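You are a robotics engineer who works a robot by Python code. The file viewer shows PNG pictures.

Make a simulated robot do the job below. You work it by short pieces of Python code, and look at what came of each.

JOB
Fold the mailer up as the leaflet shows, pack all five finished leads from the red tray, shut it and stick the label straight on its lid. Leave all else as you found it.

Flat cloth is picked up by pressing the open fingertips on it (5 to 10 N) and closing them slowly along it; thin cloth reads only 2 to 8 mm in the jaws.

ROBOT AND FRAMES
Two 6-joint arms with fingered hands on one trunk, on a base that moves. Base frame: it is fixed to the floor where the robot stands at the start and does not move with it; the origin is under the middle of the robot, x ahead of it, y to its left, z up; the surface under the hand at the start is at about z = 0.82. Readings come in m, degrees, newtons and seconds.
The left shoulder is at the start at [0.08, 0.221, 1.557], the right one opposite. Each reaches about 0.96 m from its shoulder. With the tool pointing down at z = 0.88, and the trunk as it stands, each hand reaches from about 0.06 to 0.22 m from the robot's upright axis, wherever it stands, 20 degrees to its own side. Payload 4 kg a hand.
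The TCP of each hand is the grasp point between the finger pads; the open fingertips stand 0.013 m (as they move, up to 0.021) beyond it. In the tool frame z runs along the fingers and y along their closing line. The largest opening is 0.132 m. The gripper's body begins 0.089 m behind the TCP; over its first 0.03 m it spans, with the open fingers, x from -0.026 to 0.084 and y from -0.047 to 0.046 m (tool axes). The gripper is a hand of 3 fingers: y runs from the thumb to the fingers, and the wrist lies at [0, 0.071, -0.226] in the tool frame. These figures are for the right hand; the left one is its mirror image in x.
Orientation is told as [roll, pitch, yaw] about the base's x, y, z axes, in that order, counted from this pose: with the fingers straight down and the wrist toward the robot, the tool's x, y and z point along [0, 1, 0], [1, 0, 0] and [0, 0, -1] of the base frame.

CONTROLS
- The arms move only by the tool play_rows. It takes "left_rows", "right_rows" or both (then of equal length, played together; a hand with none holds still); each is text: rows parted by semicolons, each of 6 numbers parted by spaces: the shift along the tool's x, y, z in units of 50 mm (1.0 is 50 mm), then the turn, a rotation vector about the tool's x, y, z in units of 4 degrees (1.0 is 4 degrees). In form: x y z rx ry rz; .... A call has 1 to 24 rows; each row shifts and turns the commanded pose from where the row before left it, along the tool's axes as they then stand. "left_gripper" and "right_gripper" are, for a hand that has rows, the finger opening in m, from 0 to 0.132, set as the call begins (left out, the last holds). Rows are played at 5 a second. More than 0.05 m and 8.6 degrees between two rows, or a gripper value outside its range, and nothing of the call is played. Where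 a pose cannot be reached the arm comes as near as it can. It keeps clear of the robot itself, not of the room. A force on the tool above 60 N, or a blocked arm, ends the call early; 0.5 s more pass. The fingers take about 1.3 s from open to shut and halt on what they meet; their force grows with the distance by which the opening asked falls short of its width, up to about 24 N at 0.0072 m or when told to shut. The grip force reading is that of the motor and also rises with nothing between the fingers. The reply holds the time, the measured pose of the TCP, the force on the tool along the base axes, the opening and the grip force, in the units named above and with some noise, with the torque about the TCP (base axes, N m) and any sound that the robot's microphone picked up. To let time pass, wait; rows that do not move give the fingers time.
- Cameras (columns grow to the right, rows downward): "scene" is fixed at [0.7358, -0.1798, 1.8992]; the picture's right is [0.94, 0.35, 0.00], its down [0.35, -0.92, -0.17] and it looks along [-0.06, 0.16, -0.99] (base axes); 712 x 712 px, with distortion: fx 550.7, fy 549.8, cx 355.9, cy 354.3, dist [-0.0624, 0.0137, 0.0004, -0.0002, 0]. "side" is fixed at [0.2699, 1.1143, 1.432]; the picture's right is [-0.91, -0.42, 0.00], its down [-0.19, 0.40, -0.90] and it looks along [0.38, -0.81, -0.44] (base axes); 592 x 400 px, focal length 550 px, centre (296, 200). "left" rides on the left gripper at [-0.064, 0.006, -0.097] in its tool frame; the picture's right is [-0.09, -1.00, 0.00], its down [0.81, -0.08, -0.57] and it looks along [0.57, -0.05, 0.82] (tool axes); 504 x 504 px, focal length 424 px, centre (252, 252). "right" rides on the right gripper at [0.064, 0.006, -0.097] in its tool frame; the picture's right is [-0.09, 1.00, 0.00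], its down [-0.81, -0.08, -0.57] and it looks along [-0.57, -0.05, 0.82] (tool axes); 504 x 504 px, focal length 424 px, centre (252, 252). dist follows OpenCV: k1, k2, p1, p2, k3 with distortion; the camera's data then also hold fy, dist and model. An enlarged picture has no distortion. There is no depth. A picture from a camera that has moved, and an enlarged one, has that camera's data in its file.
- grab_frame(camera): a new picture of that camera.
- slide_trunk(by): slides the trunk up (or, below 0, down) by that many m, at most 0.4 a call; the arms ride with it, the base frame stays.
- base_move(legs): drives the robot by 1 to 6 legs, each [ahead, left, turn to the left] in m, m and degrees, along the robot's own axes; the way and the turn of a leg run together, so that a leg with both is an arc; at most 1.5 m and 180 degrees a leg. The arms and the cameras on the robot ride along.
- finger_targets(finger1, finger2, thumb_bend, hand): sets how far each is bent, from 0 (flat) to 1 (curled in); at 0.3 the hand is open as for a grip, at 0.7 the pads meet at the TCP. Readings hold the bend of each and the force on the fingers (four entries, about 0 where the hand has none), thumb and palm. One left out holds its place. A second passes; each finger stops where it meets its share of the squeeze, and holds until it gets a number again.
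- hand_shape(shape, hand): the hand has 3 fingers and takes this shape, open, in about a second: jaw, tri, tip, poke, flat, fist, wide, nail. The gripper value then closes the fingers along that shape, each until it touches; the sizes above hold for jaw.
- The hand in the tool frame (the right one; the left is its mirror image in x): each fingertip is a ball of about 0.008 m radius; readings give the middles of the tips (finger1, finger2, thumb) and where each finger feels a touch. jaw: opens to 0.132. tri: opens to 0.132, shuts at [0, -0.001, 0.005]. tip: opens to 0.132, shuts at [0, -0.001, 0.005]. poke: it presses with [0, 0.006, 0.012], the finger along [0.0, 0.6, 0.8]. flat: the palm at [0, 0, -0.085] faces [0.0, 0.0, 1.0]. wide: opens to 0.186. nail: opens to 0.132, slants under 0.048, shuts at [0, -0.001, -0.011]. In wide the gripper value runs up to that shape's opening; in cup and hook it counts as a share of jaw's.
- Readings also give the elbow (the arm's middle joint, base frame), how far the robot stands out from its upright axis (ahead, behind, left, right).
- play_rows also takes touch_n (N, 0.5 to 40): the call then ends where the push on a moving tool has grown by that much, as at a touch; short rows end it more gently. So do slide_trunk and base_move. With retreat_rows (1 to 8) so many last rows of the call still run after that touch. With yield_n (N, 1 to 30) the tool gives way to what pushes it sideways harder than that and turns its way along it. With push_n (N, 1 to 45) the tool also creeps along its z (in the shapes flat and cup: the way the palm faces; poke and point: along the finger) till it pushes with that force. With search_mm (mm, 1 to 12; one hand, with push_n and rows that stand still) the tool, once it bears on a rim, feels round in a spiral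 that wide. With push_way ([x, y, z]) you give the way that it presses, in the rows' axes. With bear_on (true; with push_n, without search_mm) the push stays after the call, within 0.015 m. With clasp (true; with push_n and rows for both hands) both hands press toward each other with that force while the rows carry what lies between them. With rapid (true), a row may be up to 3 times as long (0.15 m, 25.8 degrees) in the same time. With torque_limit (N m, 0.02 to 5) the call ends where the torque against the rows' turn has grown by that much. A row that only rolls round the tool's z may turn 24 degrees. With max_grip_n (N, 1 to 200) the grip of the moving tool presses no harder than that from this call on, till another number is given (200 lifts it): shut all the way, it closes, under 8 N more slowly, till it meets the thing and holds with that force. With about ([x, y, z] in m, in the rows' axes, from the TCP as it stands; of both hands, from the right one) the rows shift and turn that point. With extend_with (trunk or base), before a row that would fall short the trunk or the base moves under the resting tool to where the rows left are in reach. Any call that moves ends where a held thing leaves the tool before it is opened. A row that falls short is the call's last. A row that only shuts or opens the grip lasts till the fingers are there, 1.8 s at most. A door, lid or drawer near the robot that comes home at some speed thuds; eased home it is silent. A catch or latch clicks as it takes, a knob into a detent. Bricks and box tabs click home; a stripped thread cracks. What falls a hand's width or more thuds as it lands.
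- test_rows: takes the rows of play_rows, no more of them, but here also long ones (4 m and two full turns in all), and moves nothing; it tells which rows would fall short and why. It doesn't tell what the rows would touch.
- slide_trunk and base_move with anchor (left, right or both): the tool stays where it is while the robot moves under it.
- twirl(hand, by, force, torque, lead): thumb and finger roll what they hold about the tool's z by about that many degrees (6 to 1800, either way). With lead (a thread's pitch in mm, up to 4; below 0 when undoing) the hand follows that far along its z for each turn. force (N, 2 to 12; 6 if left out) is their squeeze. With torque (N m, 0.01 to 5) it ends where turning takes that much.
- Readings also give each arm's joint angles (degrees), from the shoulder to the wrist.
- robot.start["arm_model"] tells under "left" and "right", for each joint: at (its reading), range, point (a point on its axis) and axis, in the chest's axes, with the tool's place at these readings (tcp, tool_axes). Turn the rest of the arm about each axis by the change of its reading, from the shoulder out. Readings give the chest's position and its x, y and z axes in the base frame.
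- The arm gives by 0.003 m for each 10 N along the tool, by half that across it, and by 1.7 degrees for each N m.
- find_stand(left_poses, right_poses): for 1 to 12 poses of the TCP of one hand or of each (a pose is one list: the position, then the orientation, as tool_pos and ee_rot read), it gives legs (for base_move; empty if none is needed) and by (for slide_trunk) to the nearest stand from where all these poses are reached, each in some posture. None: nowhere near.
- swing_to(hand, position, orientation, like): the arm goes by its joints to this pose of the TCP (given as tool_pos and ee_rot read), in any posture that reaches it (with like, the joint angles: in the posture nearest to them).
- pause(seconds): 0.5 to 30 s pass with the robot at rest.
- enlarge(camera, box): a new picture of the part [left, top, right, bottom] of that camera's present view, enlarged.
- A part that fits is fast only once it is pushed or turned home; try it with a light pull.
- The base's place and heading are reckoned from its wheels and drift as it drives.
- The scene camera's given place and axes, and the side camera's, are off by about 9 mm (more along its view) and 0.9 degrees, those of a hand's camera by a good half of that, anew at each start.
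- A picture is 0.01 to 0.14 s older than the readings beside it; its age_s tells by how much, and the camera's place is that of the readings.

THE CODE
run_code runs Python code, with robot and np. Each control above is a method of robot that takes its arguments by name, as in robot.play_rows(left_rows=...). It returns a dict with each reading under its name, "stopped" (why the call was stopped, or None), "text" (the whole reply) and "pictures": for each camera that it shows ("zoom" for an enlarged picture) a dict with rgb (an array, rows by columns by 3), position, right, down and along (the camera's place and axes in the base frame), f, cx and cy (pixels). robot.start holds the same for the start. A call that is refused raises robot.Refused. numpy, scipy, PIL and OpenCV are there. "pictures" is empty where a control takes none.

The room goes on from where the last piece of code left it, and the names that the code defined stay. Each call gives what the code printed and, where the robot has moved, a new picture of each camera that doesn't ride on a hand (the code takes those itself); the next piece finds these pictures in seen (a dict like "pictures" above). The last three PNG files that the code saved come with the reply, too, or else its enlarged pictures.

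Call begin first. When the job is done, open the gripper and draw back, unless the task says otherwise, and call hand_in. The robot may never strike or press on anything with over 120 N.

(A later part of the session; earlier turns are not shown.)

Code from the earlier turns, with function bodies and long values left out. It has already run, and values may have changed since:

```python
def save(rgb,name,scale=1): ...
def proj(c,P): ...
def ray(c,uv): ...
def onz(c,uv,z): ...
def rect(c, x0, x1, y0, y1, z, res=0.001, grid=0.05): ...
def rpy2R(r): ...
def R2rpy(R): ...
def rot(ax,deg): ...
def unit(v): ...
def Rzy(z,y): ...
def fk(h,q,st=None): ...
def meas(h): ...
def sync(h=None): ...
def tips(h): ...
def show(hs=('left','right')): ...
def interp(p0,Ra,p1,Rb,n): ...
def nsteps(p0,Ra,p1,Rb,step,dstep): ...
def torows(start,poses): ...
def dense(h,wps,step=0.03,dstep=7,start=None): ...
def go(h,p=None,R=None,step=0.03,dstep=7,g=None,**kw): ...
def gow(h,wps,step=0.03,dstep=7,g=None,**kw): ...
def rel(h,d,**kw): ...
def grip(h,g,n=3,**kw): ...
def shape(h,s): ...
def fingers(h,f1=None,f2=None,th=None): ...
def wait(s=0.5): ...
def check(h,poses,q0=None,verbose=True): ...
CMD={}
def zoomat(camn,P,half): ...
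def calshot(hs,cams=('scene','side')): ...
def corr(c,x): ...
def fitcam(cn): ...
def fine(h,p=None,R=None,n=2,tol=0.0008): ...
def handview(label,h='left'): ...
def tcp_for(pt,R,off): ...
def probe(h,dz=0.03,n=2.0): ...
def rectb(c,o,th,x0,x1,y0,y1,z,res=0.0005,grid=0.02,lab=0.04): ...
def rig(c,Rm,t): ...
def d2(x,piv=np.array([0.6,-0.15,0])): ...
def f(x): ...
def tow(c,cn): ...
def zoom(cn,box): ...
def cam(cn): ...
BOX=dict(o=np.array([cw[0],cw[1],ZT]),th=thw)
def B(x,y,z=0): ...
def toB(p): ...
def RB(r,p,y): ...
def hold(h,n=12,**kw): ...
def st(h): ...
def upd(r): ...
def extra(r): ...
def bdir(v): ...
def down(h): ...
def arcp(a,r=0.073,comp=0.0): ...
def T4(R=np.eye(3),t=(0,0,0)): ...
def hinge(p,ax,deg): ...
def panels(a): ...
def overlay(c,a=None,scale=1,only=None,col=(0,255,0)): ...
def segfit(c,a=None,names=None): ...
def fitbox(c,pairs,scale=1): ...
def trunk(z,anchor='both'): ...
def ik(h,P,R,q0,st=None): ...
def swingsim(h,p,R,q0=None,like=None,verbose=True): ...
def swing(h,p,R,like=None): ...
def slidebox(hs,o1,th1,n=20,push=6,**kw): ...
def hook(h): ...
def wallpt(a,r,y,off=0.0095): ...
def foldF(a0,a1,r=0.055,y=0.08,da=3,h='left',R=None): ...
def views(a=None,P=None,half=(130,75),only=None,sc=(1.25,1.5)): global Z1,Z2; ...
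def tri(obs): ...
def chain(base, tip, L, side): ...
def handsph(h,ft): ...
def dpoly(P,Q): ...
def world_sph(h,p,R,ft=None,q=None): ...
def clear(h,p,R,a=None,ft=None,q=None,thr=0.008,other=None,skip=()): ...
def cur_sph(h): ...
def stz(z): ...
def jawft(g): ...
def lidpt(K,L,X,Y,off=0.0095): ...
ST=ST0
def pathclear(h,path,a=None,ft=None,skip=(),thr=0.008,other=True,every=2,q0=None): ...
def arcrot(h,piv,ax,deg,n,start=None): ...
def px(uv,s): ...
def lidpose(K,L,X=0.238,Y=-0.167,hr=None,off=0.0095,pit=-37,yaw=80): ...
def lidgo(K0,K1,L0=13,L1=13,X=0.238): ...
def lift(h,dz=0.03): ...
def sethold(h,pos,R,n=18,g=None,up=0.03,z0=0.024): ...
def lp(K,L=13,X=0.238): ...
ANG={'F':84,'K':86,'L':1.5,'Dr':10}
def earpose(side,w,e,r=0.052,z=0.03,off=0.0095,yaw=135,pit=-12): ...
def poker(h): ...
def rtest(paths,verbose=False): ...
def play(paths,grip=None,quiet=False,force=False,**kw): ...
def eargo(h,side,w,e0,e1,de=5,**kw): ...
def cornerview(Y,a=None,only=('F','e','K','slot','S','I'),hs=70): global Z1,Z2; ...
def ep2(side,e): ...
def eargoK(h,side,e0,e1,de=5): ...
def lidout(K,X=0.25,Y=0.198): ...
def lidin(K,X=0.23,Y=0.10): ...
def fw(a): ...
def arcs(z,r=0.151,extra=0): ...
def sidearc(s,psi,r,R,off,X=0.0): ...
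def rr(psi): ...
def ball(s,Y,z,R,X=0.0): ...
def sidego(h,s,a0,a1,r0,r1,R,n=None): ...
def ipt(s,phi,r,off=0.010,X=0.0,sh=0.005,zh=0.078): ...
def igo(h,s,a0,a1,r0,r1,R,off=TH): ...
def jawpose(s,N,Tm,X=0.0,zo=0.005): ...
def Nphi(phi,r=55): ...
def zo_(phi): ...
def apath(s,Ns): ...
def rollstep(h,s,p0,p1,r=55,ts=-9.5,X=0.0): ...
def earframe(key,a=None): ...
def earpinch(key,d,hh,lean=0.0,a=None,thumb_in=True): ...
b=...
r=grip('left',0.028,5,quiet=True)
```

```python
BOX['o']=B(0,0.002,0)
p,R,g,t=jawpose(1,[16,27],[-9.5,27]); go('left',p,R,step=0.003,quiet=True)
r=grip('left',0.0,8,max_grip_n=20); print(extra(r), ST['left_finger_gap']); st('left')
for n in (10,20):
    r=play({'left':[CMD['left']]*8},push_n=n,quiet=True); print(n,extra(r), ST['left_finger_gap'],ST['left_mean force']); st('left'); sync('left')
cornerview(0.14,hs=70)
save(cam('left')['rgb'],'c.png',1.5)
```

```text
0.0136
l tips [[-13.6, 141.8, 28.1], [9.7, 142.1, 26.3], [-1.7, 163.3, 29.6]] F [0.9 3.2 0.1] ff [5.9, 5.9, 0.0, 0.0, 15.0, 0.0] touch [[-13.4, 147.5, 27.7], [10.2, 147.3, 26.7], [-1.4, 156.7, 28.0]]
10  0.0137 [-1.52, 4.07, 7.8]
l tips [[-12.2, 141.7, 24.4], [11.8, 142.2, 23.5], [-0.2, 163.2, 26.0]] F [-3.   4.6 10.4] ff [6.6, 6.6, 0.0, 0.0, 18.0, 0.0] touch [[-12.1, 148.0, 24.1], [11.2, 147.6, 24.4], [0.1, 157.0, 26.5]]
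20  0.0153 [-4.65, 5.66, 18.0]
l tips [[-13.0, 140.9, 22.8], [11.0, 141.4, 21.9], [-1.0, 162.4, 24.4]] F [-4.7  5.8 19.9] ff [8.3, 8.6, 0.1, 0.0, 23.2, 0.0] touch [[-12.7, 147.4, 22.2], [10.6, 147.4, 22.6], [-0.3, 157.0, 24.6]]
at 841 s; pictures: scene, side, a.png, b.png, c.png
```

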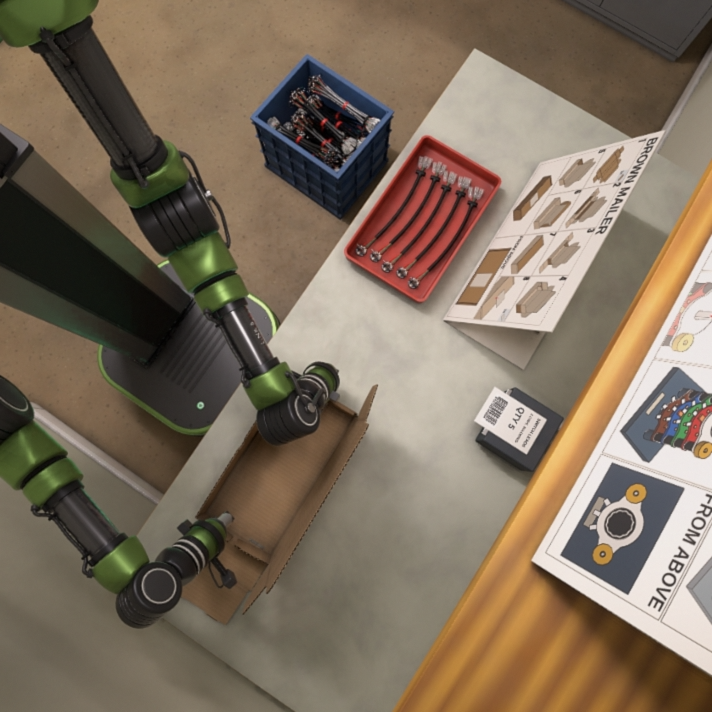

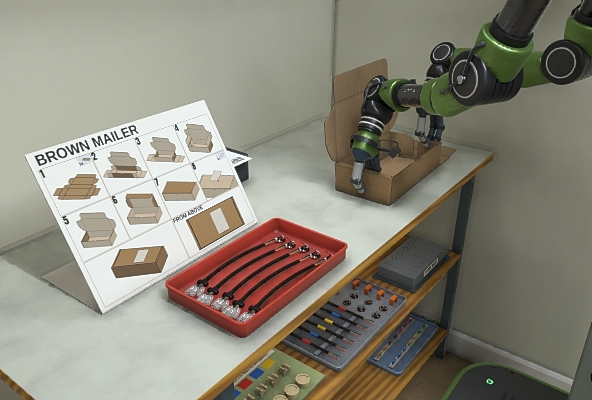

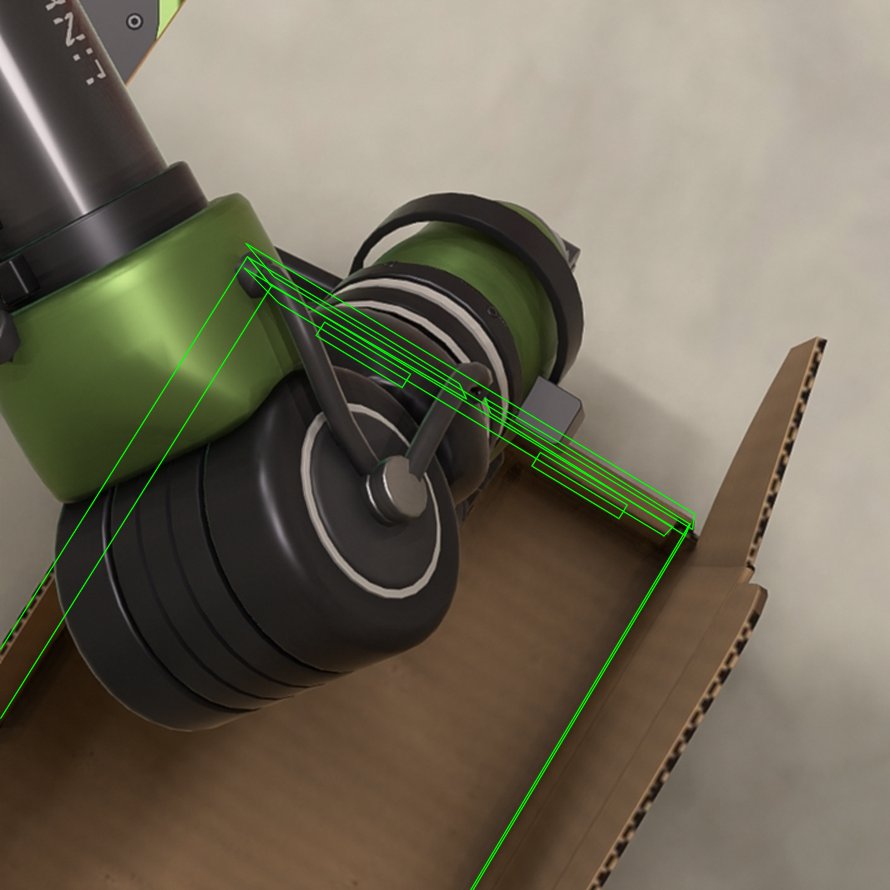

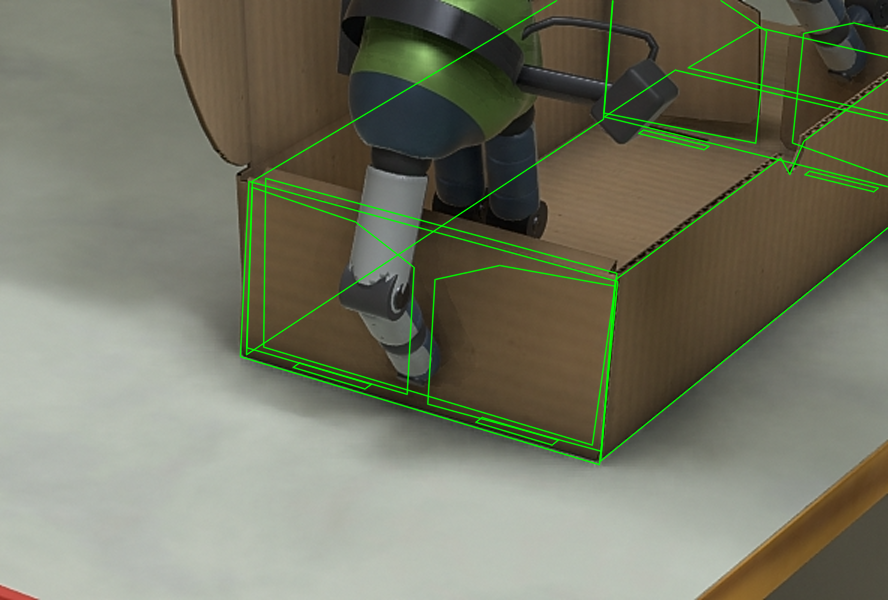

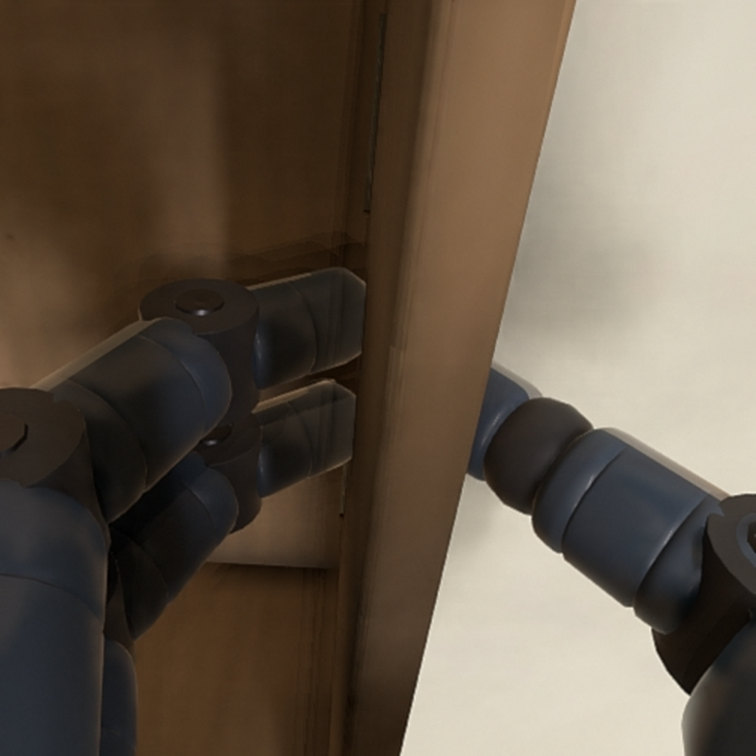

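```python
r=play({'left':[CMD['left']]*6},push_n=8,bear_on=True,quiet=True); print(extra(r)); st('left')
r=grip('right',0.04,5,quiet=True); print(extra(r)); sync('right')
rel('right',[0,0,0.06],step=0.015,quiet=True); wait(0.5); st('right'); st('left')
ANG['K']=86; ANG['F']=90
cornerview(-0.14,hs=70)
p,R=earpinch('eKr',0.048,0.042,lean=35); print(toB(p),R2rpy(R))
print(check('right',[(p-R[:,2]*0.07,R),(p,R)]))
pathclear('right',dense('right',[(p-R[:,2]*0.08,R),(p,R)]),ANG,jawft(0.04),skip=('eKr',))
```

```text
l tips [[-13.8, 141.6, 23.6], [10.2, 142.1, 22.6], [-1.8, 163.1, 25.1]] F [-1.8  4.7  8.7] ff [7.2, 7.7, 0.1, 0.1, 19.7, 0.0] touch [[-14.1, 147.4, 23.1], [10.3, 148.1, 23.2], [-1.8, 156.7, 24.6]]

r tips [[-31.4, -190.6, 114.4], [-54.8, -184.2, 116.5], [-27.7, -132.5, 116.1]] F [-0.5  0.2  0.4] ff [0.0, 0.0, 0.0, 0.0, 0.0, 0.0] touch None
l tips [[-13.1, 139.9, 22.9], [10.9, 140.4, 22.0], [-1.0, 161.4, 24.4]] F [0.8 3.2 8.7] ff [7.4, 7.9, 0.0, 0.0, 18.5, 0.0] touch [[-12.4, 145.9, 22.0], [11.2, 145.4, 23.0], [-0.6, 155.2, 24.4]]
[ 0.0293 -0.1585  0.055 ] [ 31.0097   0.2788 -83.8097]
check right err 0.0 qend [ 17.   0.   0.  80.  50. -78.  46.] qmin [ 17.  -6.   0.  80.  49. -87.  46.] qmax [ 19.   0.   0.  98.  50. -78.  52.]
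(np.float64(2.6645483491664583e-12), [array([ 19.4776,  -6.2108,   0.    ,  97.6715,  48.9829, -86.6682,  52.0628]), array([ 17.0339,   0.4515,   0.    ,  80.4616,  50.0176, -77.9532,  45.5768])])
path right err 0 qmin [ 14.  -5.   0.  80.  40. -98.  46.] qmax [ 19.   3.   0. 100.  50. -78.  91.] {}
at 846 s; pictures: scene, side, a.png, b.png
```

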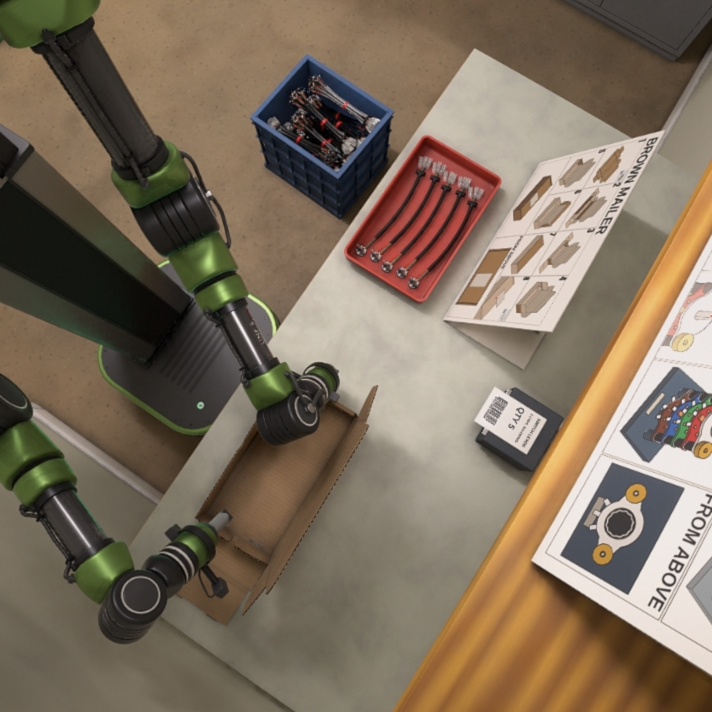

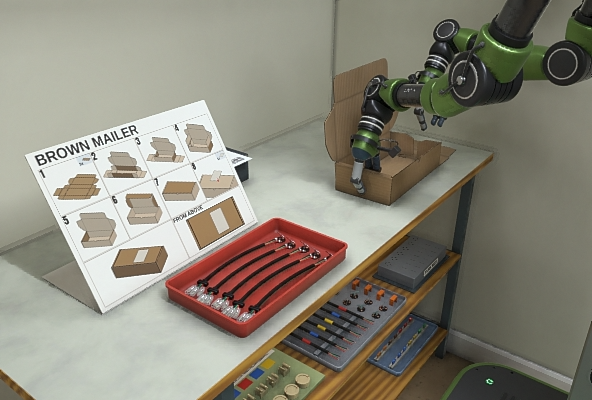

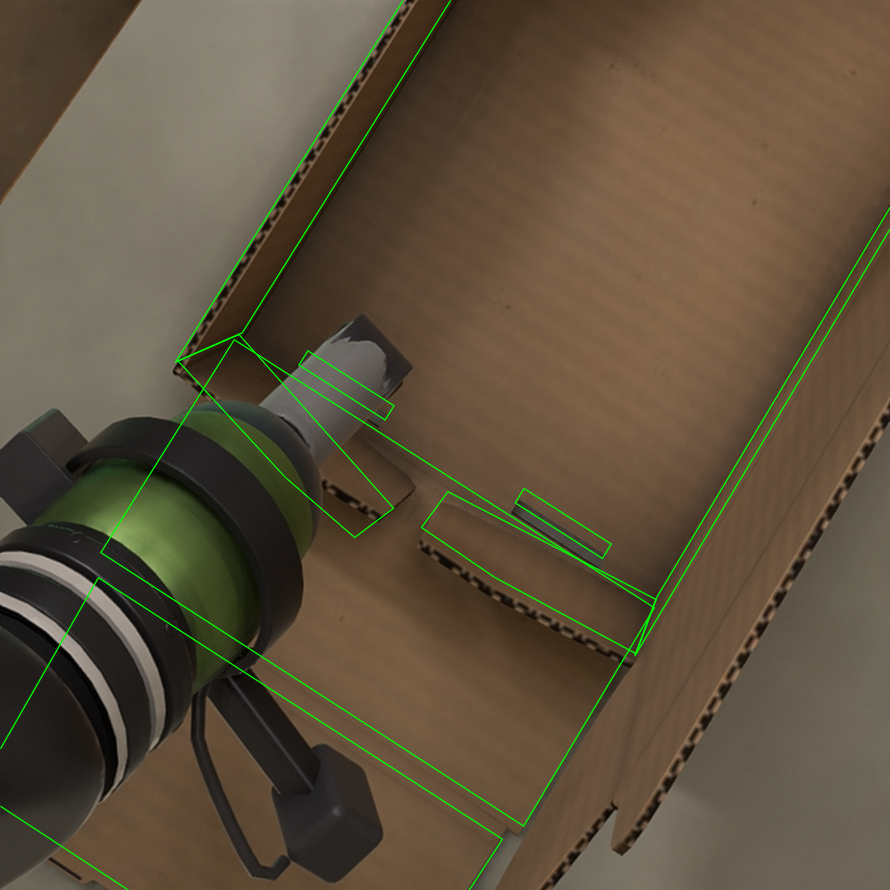

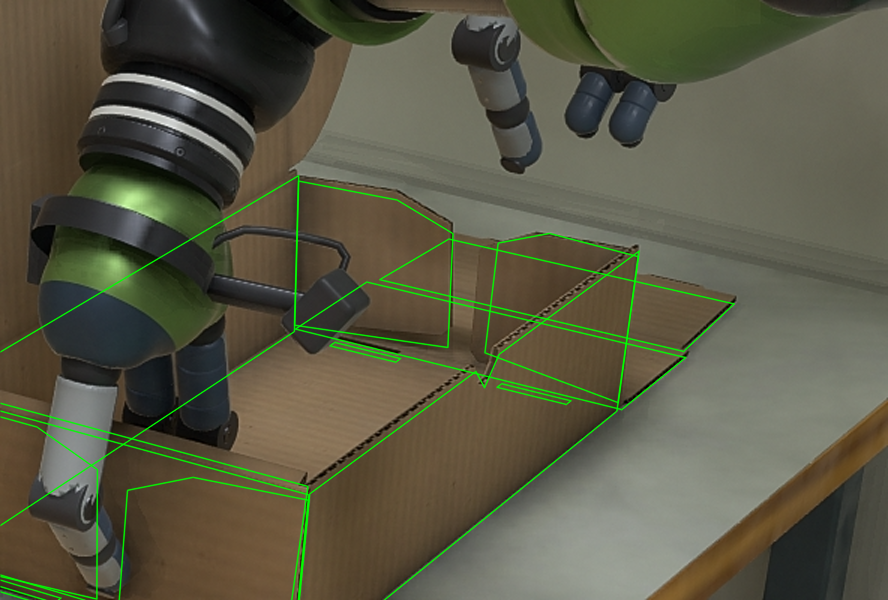

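```python
BOX['o']=B(0.0005,-0.0035,0); ANG.update(eFr=82,eKr=85,F=91)
p,R=earpinch('eKr',0.048,0.042,lean=35)
gow('right',[(p-R[:,2]*0.08,R)],quiet=True); fine('right'); go('right',p,R,step=0.01,touch_n=3,quiet=True); fine('right',p,R); st('right')
r=grip('right',0.0,6,max_grip_n=16,quiet=True); st('right'); print(ST['right_finger_gap'],extra(r))
for K0,K1 in ((86,90),(90,93)):
    pl=[earpinch('eKr',0.048,0.042,lean=35,a={**ANG,'K':K}) for K in np.linspace(K0,K1,4)[1:]]
    r=play({'right':pl+[pl[-1]]*3},quiet=True); print(K1,ST['right_mean force'],ST['right_moment'],extra(r),end=' '); st('right'); st('left')
ANG['K']=90
cornerview(0.14,hs=70)
```

```text
r tips [[44.9, -185.5, 57.4], [24.2, -187.3, 44.8], [28.8, -129.7, 53.0]] F [ 0.4 -0.2 -0.4] ff [0.1, 0.0, 0.0, 0.0, 0.1, 0.0] touch None
r tips [[42.4, -165.2, 57.0], [22.9, -167.0, 45.0], [30.0, -152.1, 53.1]] F [ 0.2 -0.4 -0.7] ff [7.6, 7.6, 0.0, 0.0, 14.6, 0.1] touch [[41.7, -159.6, 56.8], [22.6, -161.8, 45.8], [31.4, -158.1, 52.9]]
0.0002 
90 [2.1, -0.49, 4.92] [-0.02, 0.05, -0.02]  r tips [[39.3, -165.7, 55.2], [20.6, -167.6, 41.8], [27.1, -152.6, 50.3]] F [ 1.5 -0.6  4.7] ff [7.8, 8.8, 0.0, 0.0, 15.9, 0.1] touch [[39.5, -160.5, 55.4], [19.4, -160.8, 42.7], [28.3, -158.0, 49.9]]
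l tips [[-13.4, 143.0, 23.0], [10.6, 143.4, 22.2], [-1.3, 164.5, 24.6]] F [-1.5  1.5  8.2] ff [7.3, 8.2, 0.0, 0.0, 17.0, 0.0] touch [[-12.1, 148.9, 22.7], [10.8, 147.5, 22.8], [-1.2, 158.7, 24.0]]
93 [2.31, -0.5, 3.43] [-0.04, 0.07, -0.04]  r tips [[37.4, -166.7, 54.6], [18.9, -166.6, 39.3], [25.1, -151.7, 48.2]] F [3.4 0.4 3.5] ff [8.1, 8.4, 0.0, 0.0, 15.7, 0.0] touch [[36.5, -160.3, 53.7], [17.9, -160.5, 40.6], [26.0, -157.7, 47.9]]
l tips [[-13.4, 143.1, 23.0], [10.6, 143.5, 22.2], [-1.1, 163.6, 25.3]] F [-1.8  1.1  8.2] ff [7.8, 8.3, 0.0, 0.0, 17.9, 0.1] touch [[-12.3, 148.7, 22.5], [10.7, 149.1, 23.2], [-1.1, 158.3, 24.3]]
at 860 s; pictures: scene, side, a.png, b.png
```

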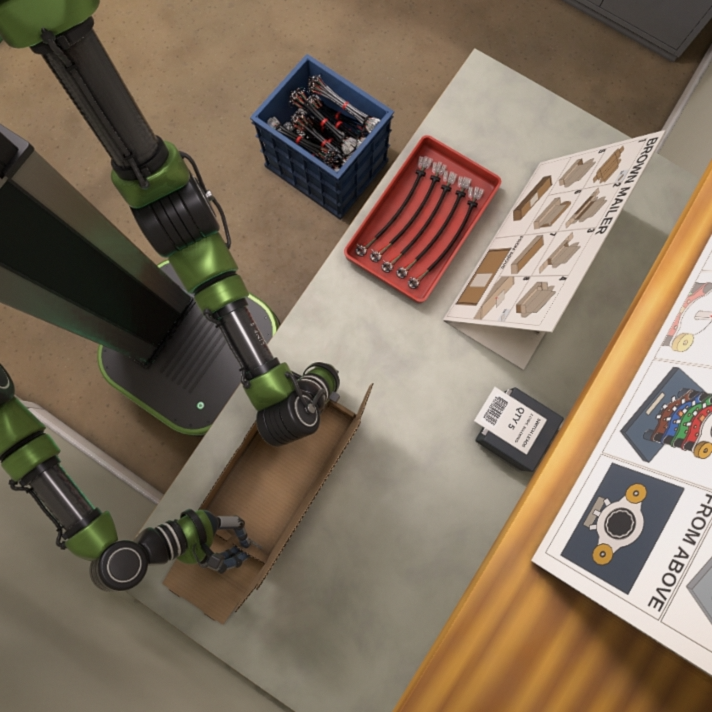

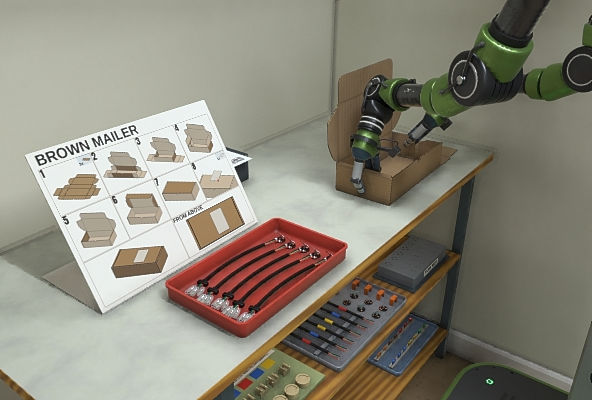

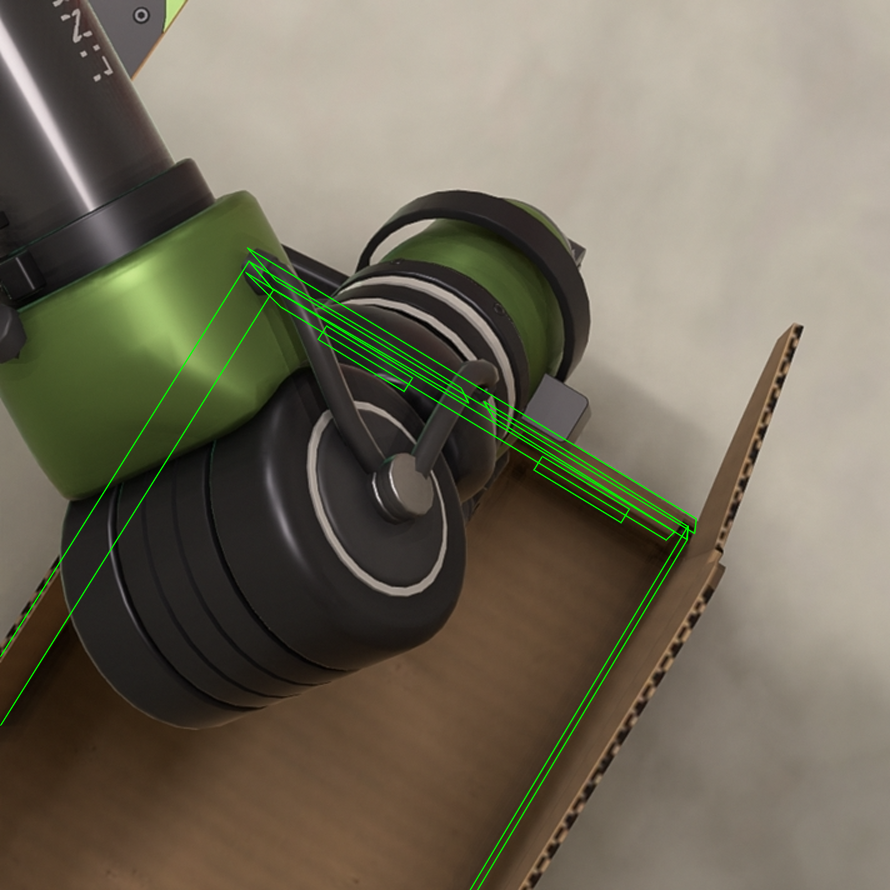

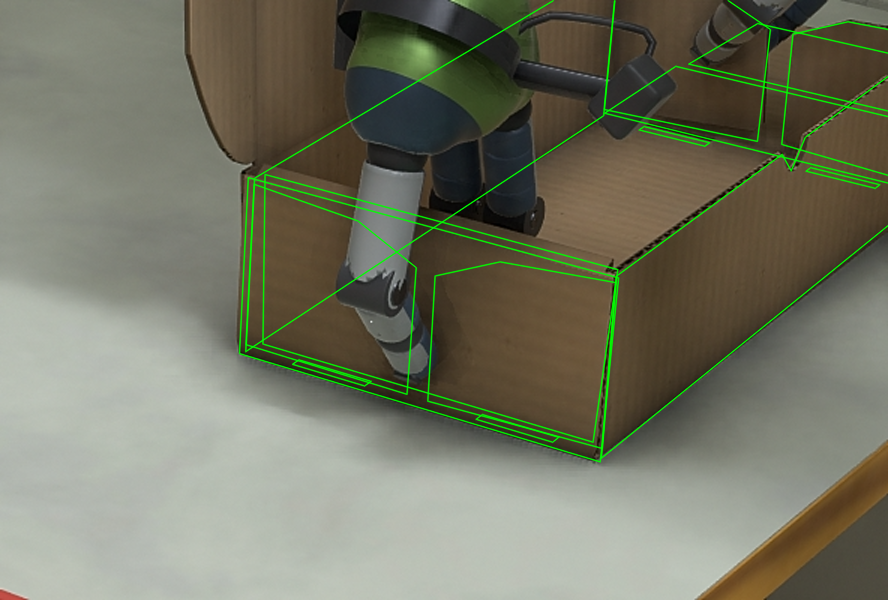

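```python
sync('left')
for n in (18,28):
    r=play({'left':[CMD['left']]*8},push_n=n,quiet=True); print(n,extra(r), ST['left_finger_gap'],ST['left_mean force']); st('left'); sync('left')
z=zoom('left',[190,0,350,160]); im=np.clip(z['rgb'].astype(float)*2.2,0,255).astype(np.uint8); save(im,'a.png',1.6)
z=zoom('left',[180,270,310,400]); im=np.clip(z['rgb'].astype(float)*1.8,0,255).astype(np.uint8); save(im,'b.png',1.6)
z=zoomat('side',B(-0.03,0.155,0.045),25); save(z['rgb'],'c.png',1.5)
```

```text
18  0.014 [-2.87, 2.7, 16.61]
l tips [[-13.4, 143.2, 23.4], [10.6, 143.6, 22.6], [-1.1, 163.7, 25.7]] F [-3.9  4.6 20.1] ff [8.3, 8.9, 0.0, 0.0, 21.0, 0.1] touch [[-12.3, 148.6, 23.5], [10.8, 148.6, 23.2], [-1.0, 158.1, 24.6]]
28  0.0148 [-4.46, 4.78, 25.71]
l tips [[-13.0, 143.8, 20.2], [11.0, 144.2, 19.4], [-0.8, 164.3, 22.5]] F [-3.7  6.  28.7] ff [9.3, 9.7, 0.1, 0.0, 25.2, 0.0] touch [[-11.7, 149.2, 20.1], [11.2, 149.5, 20.9], [-0.7, 158.3, 21.8]]
at 864 s; pictures: scene, side, a.png, b.png, c.png
```

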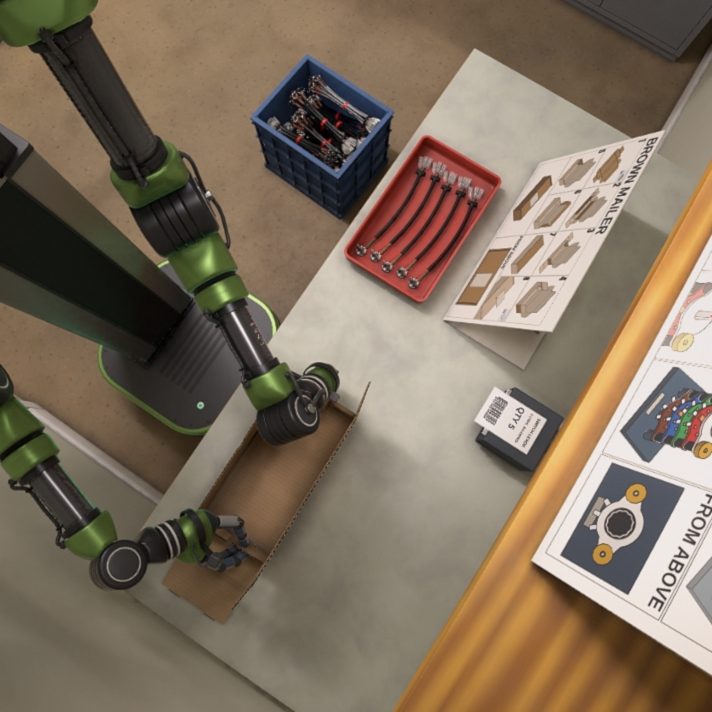

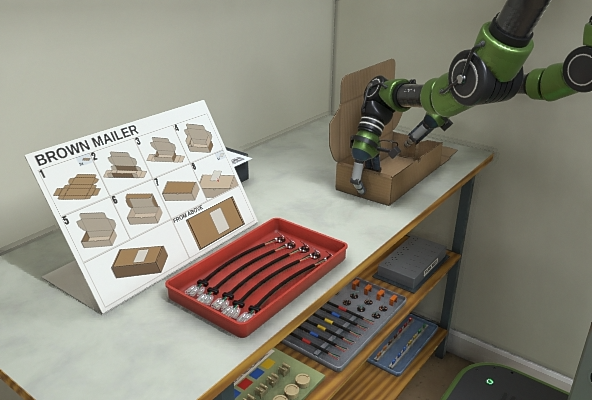

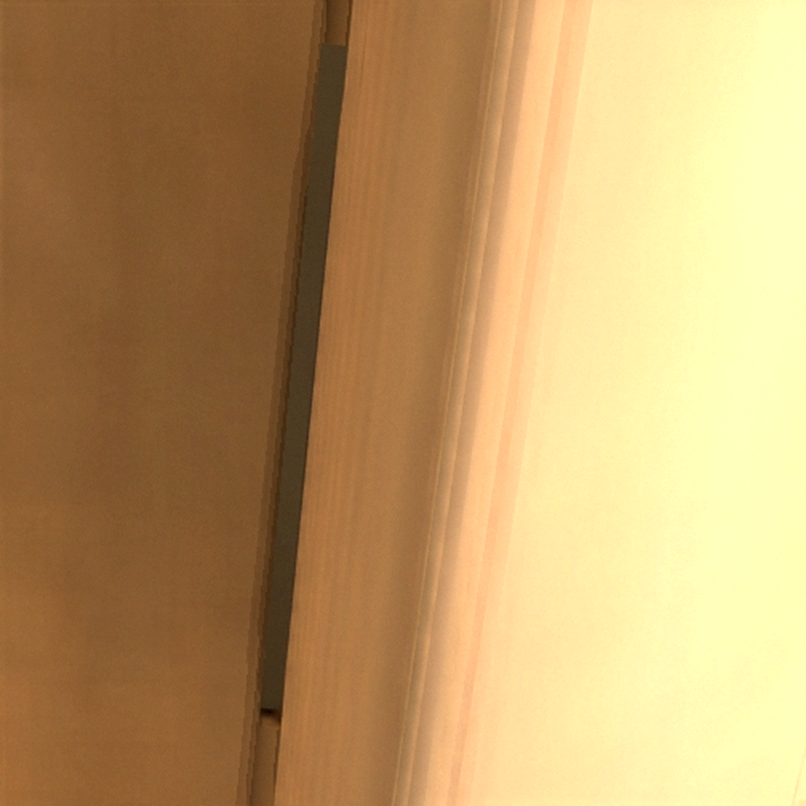

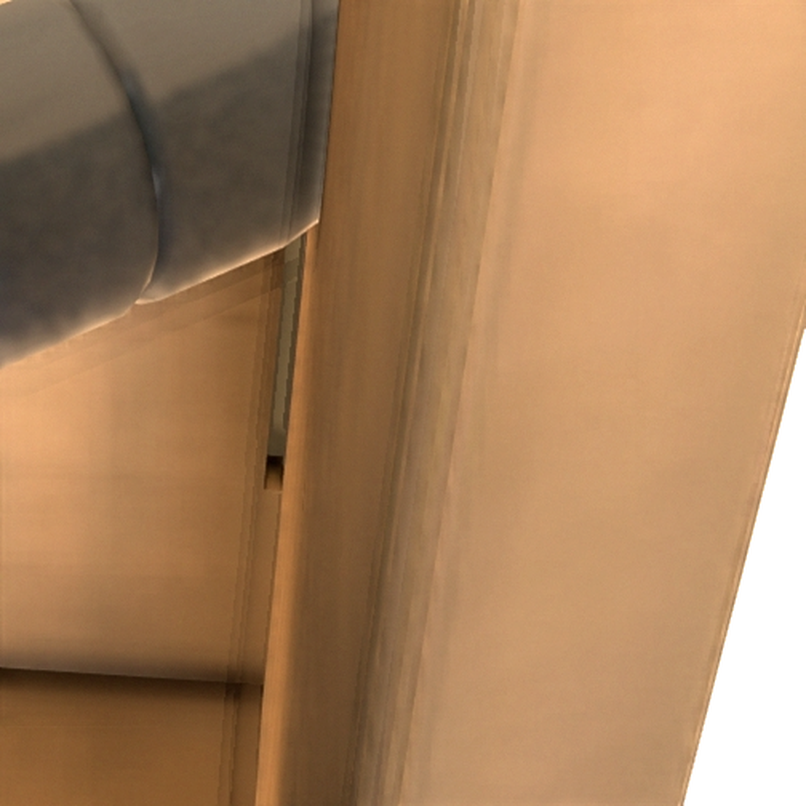

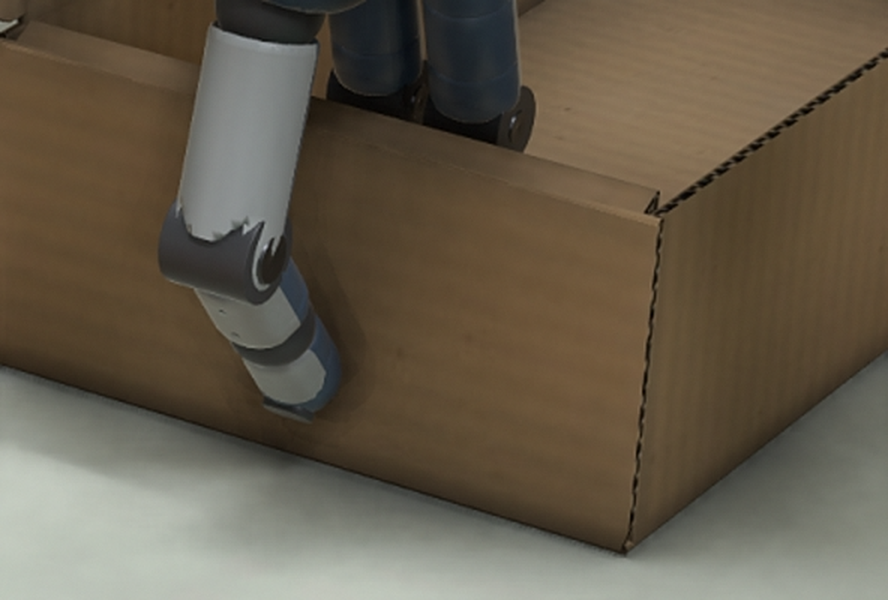

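```python
r=play({'left':[CMD['left']]*6},push_n=8,bear_on=True,quiet=True)
r=grip('right',0.04,5,quiet=True); sync('right'); p,R=CMD['right']
go('right',p-R[:,2]*0.09,R,step=0.015,quiet=True)
ANG.update(K=90,L=3)
Rr=RB(0,0,-90)
pl=[(B(-0.03,-0.10,0.125),Rr),(B(-0.03,-0.045,0.11),Rr),(B(-0.03,-0.045,0.014),Rr)]
pathclear('right',dense('right',pl),ANG,jawft(0.132))
gow('right',pl[:2],g=0.132,quiet=True); wait(0.5)
save(overlay(zoomat('side',B(0.03,0,0.12),75),ANG,1.5),'b.png')
save(overlay(zoomat('scene',B(0.03,0,0.08),130),ANG,1.25),'a.png')
```

```text
path right err 0 qmin [ -2. -10.   0.  72.  40. -98.  51.] qmax [ 20.   6.   0. 102.  49. -81.  91.] {'f0TIP/base': -3, 'f1TIP/base': -3, 'thTIP/base': -2, 'f0TIP/table': 1, 'f1TIP/table': 1, 'thTIP/table': 2}
at 872 s; pictures: scene, side, b.png, a.png
```

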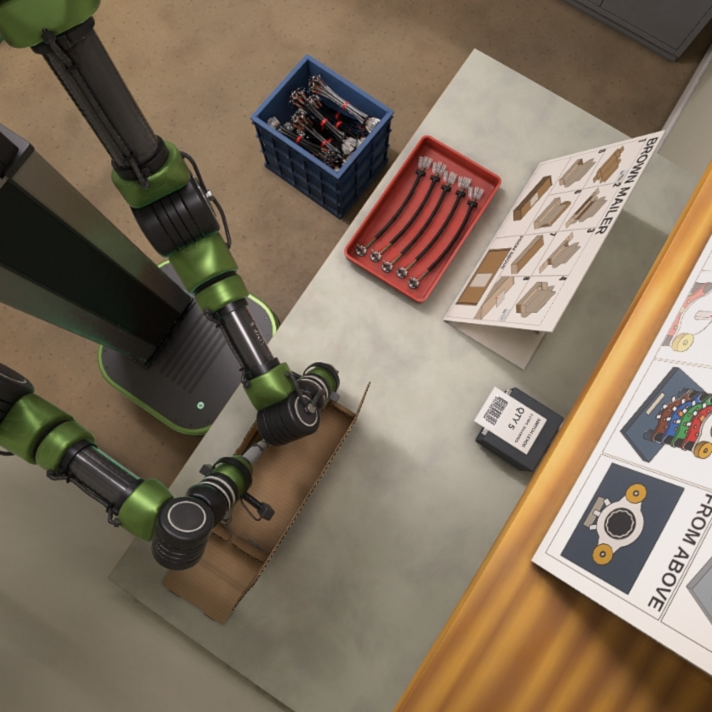

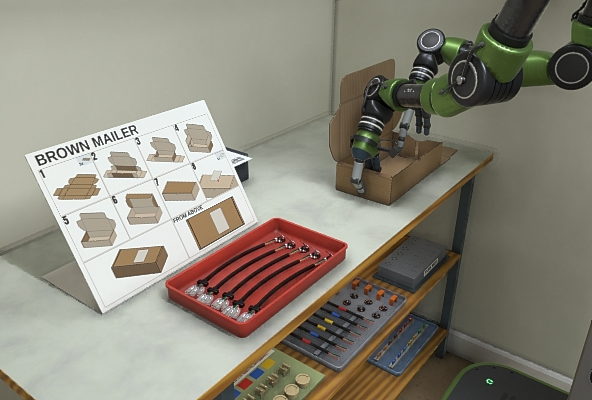

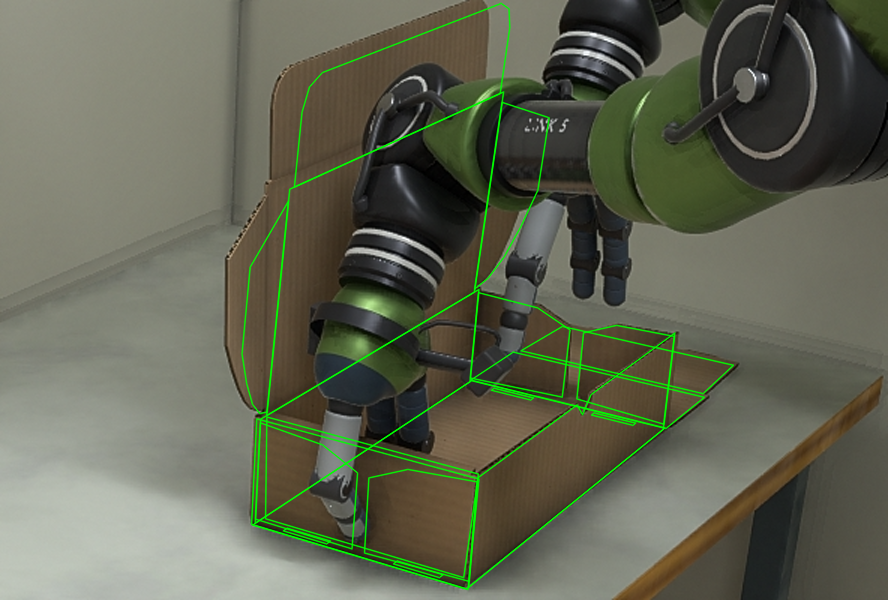

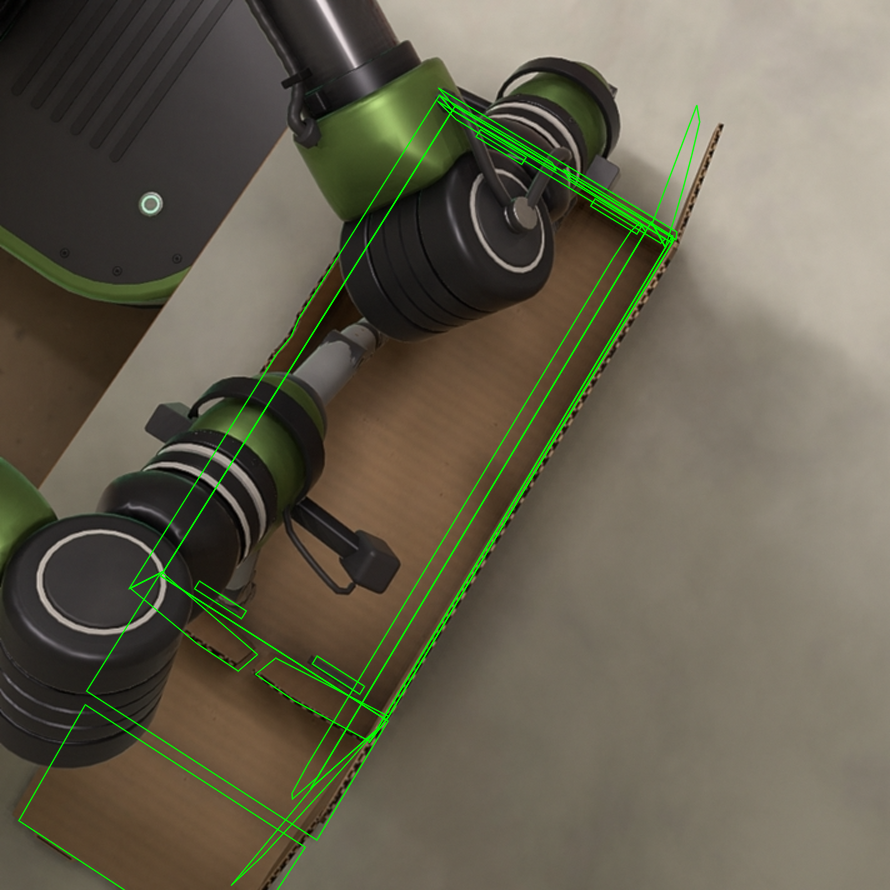

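```python
ANG.update(K=90,L=-3)
go('right',B(-0.03,-0.045,0.026),Rr,step=0.015,quiet=True); fine('right')
rel('right',[0,0,-0.018],step=0.002,touch_n=3,quiet=True)
play({'right':[CMD['right']]*6},push_n=20,bear_on=True); st('right')
sync('left')
p,R,g,t=jawpose(1,[16,25],[-9.5,25]); go('left',p,R,step=0.003,quiet=True)
def jawgo(h,s,N,Tm,X=0.0,n=4,**kw):
    p,R,g,t=jawpose(s,N,Tm,X); pl=dense(h,[(p,R)],step=0.005); pl+= [pl[-1]]*3
    r=play({h:pl},grip={h:max(g,0)},quiet=True,**kw); print(N,Tm,round(g*1000,1),ST[h+'_finger_gap'],ST[h+'_mean force'],extra(r),end=' '); st(h)
jawgo('left',1,[28,25],[-10.5,25])
z=zoom('left',[150,0,400,250]); save(np.clip(z['rgb'].astype(float)*1.8,0,255).astype(np.uint8),'c.png',1.4)
cornerview(0.14,hs=70)
```

```text
r tips [[-17.3, -119.0, 9.8], [-41.4, -120.0, 9.6], [-28.5, 31.0, 10.5]] F [-3.9 -1.  18.9] ff [4.4, 5.0, 0.1, 0.0, 9.8, 0.1] touch [[-17.5, -119.5, 4.2], [-40.5, -121.2, 4.1], [-29.3, 31.1, 4.3]]
[28, 25] [-10.5, 25] 21.5 0.0215 [-0.74, 4.97, 3.54]  l tips [[-11.6, 133.2, 24.2], [12.6, 133.6, 24.1], [0.0, 165.7, 25.0]] F [-0.1  6.7  2.6] ff [0.5, 0.5, 0.0, 0.0, 7.0, 0.0] touch [[-10.3, 140.8, 22.9], [11.5, 140.5, 22.8], [0.4, 158.6, 24.7]]
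at 882 s; pictures: scene, side, c.png, a.png, b.png
```

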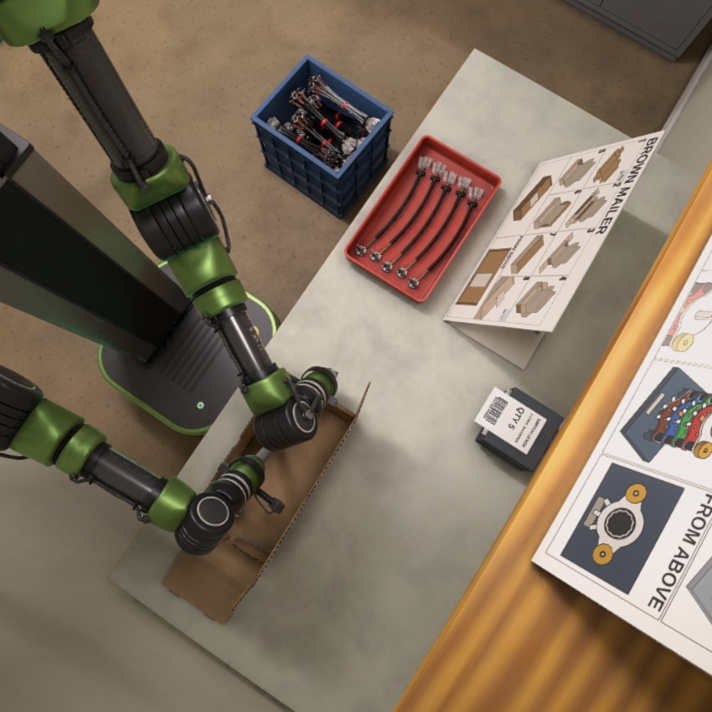

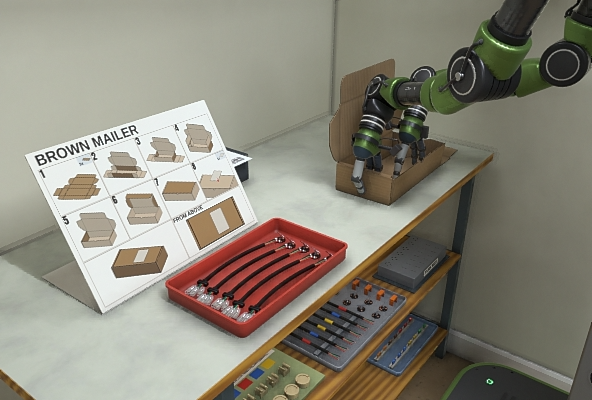

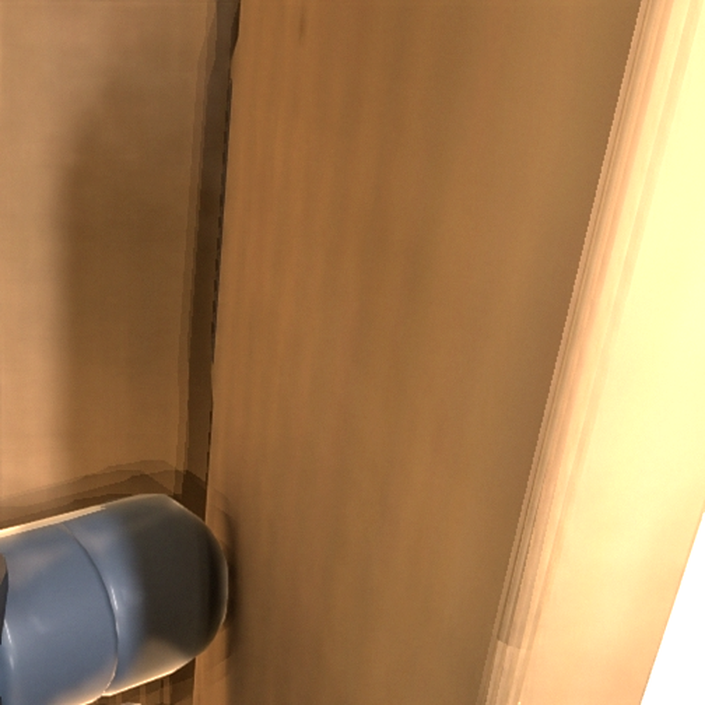

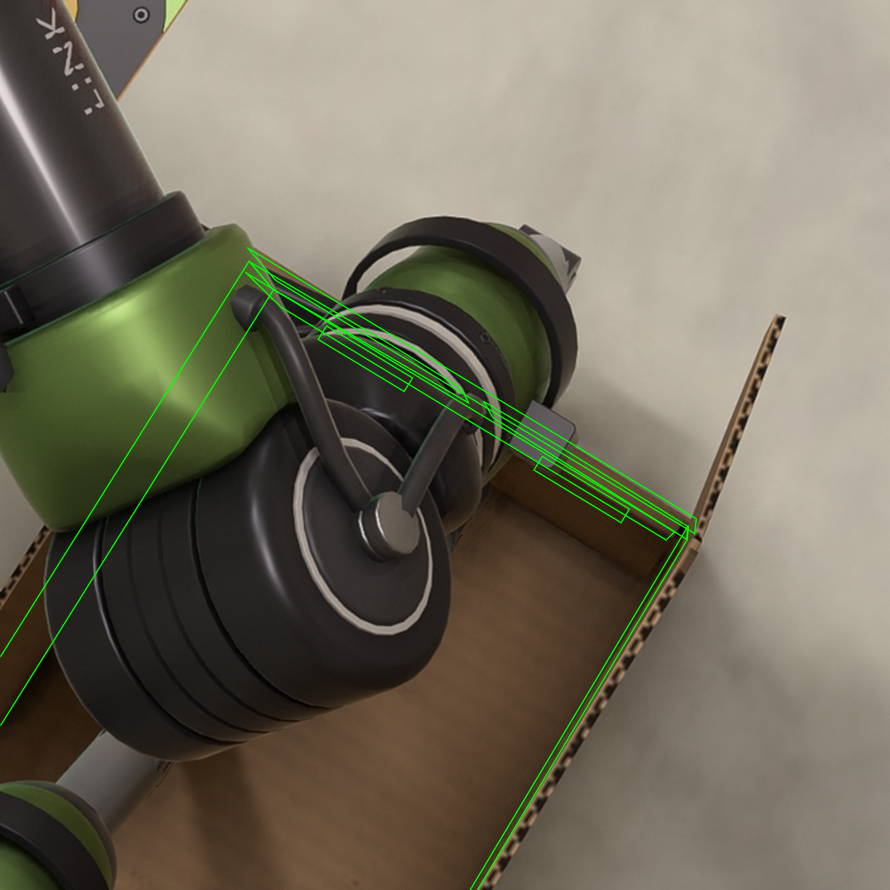

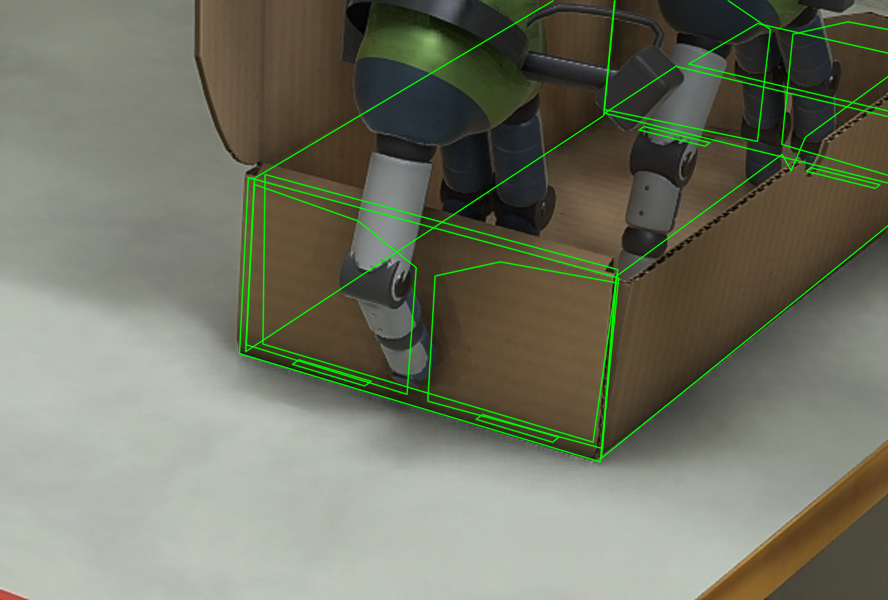

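```python
ANG['F']=85
jawgo('left',1,[45,27],[-12,27])
jawgo('left',1,[60,50],[-11,50])
jawgo('left',1,[50,74],[-10.5,72])
jawgo('left',1,[20,84],[-10,81])
jawgo('left',1,[12,89],[-5,89])
ANG['Il']=150
cornerview(0.14,hs=70)
save(cam('left')['rgb'],'c.png',1.5)
```

```text
[45, 27] [-12, 27] 40.0 0.0399 [0.09, -0.62, -0.15]  l tips [[-13.8, 114.5, 22.6], [10.3, 113.0, 22.7], [-1.6, 170.6, 23.6]] F [-0.7 -1.  -0.4] ff [0.4, 0.1, 0.0, 0.0, 0.0, 0.1] touch [[-11.9, 120.2, 19.6], None, None]
[60, 50] [-11, 50] 54.0 0.0541 [-0.22, 0.3, 0.02]  l tips [[-12.1, 99.1, 45.1], [11.6, 98.2, 46.2], [-0.1, 169.4, 46.8]] F [-0.5  0.9 -0.3] ff [0.1, 0.0, 0.0, 0.0, 0.0, 0.0] touch None
[50, 74] [-10.5, 72] 43.5 0.0428 [-0.21, 0.15, -0.22]  l tips [[-11.4, 108.5, 68.7], [12.3, 109.0, 68.6], [0.2, 170.0, 67.1]] F [ 0.1 -0.8 -0.3] ff [0.1, 0.0, 0.0, 0.0, 0.1, 0.0] touch None
[20, 84] [-10, 81] 13.1 0.0144 [-0.56, 0.5, 4.07] stopped in row 7 (left hand): the held thing left the tool; the commanded pose is now the measured one l tips [[-11.0, 137.3, 83.0], [12.9, 138.7, 82.3], [1.6, 173.6, 78.2]] F [ 1.  -0.3  0.1] ff [0.0, 0.0, 0.1, 0.1, 0.0, 0.0] touch None
[12, 89] [-5, 89] 0.0 0.0002 [0.15, 0.22, 0.28]  l tips [[-13.0, 151.8, 90.9], [11.2, 152.5, 89.5], [-0.4, 156.0, 92.2]] F [ 0.3  0.  -0.2] ff [0.0, 0.1, 0.1, 0.1, 0.0, 0.0] touch None
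at 891 s; pictures: scene, side, a.png, b.png, c.png
```

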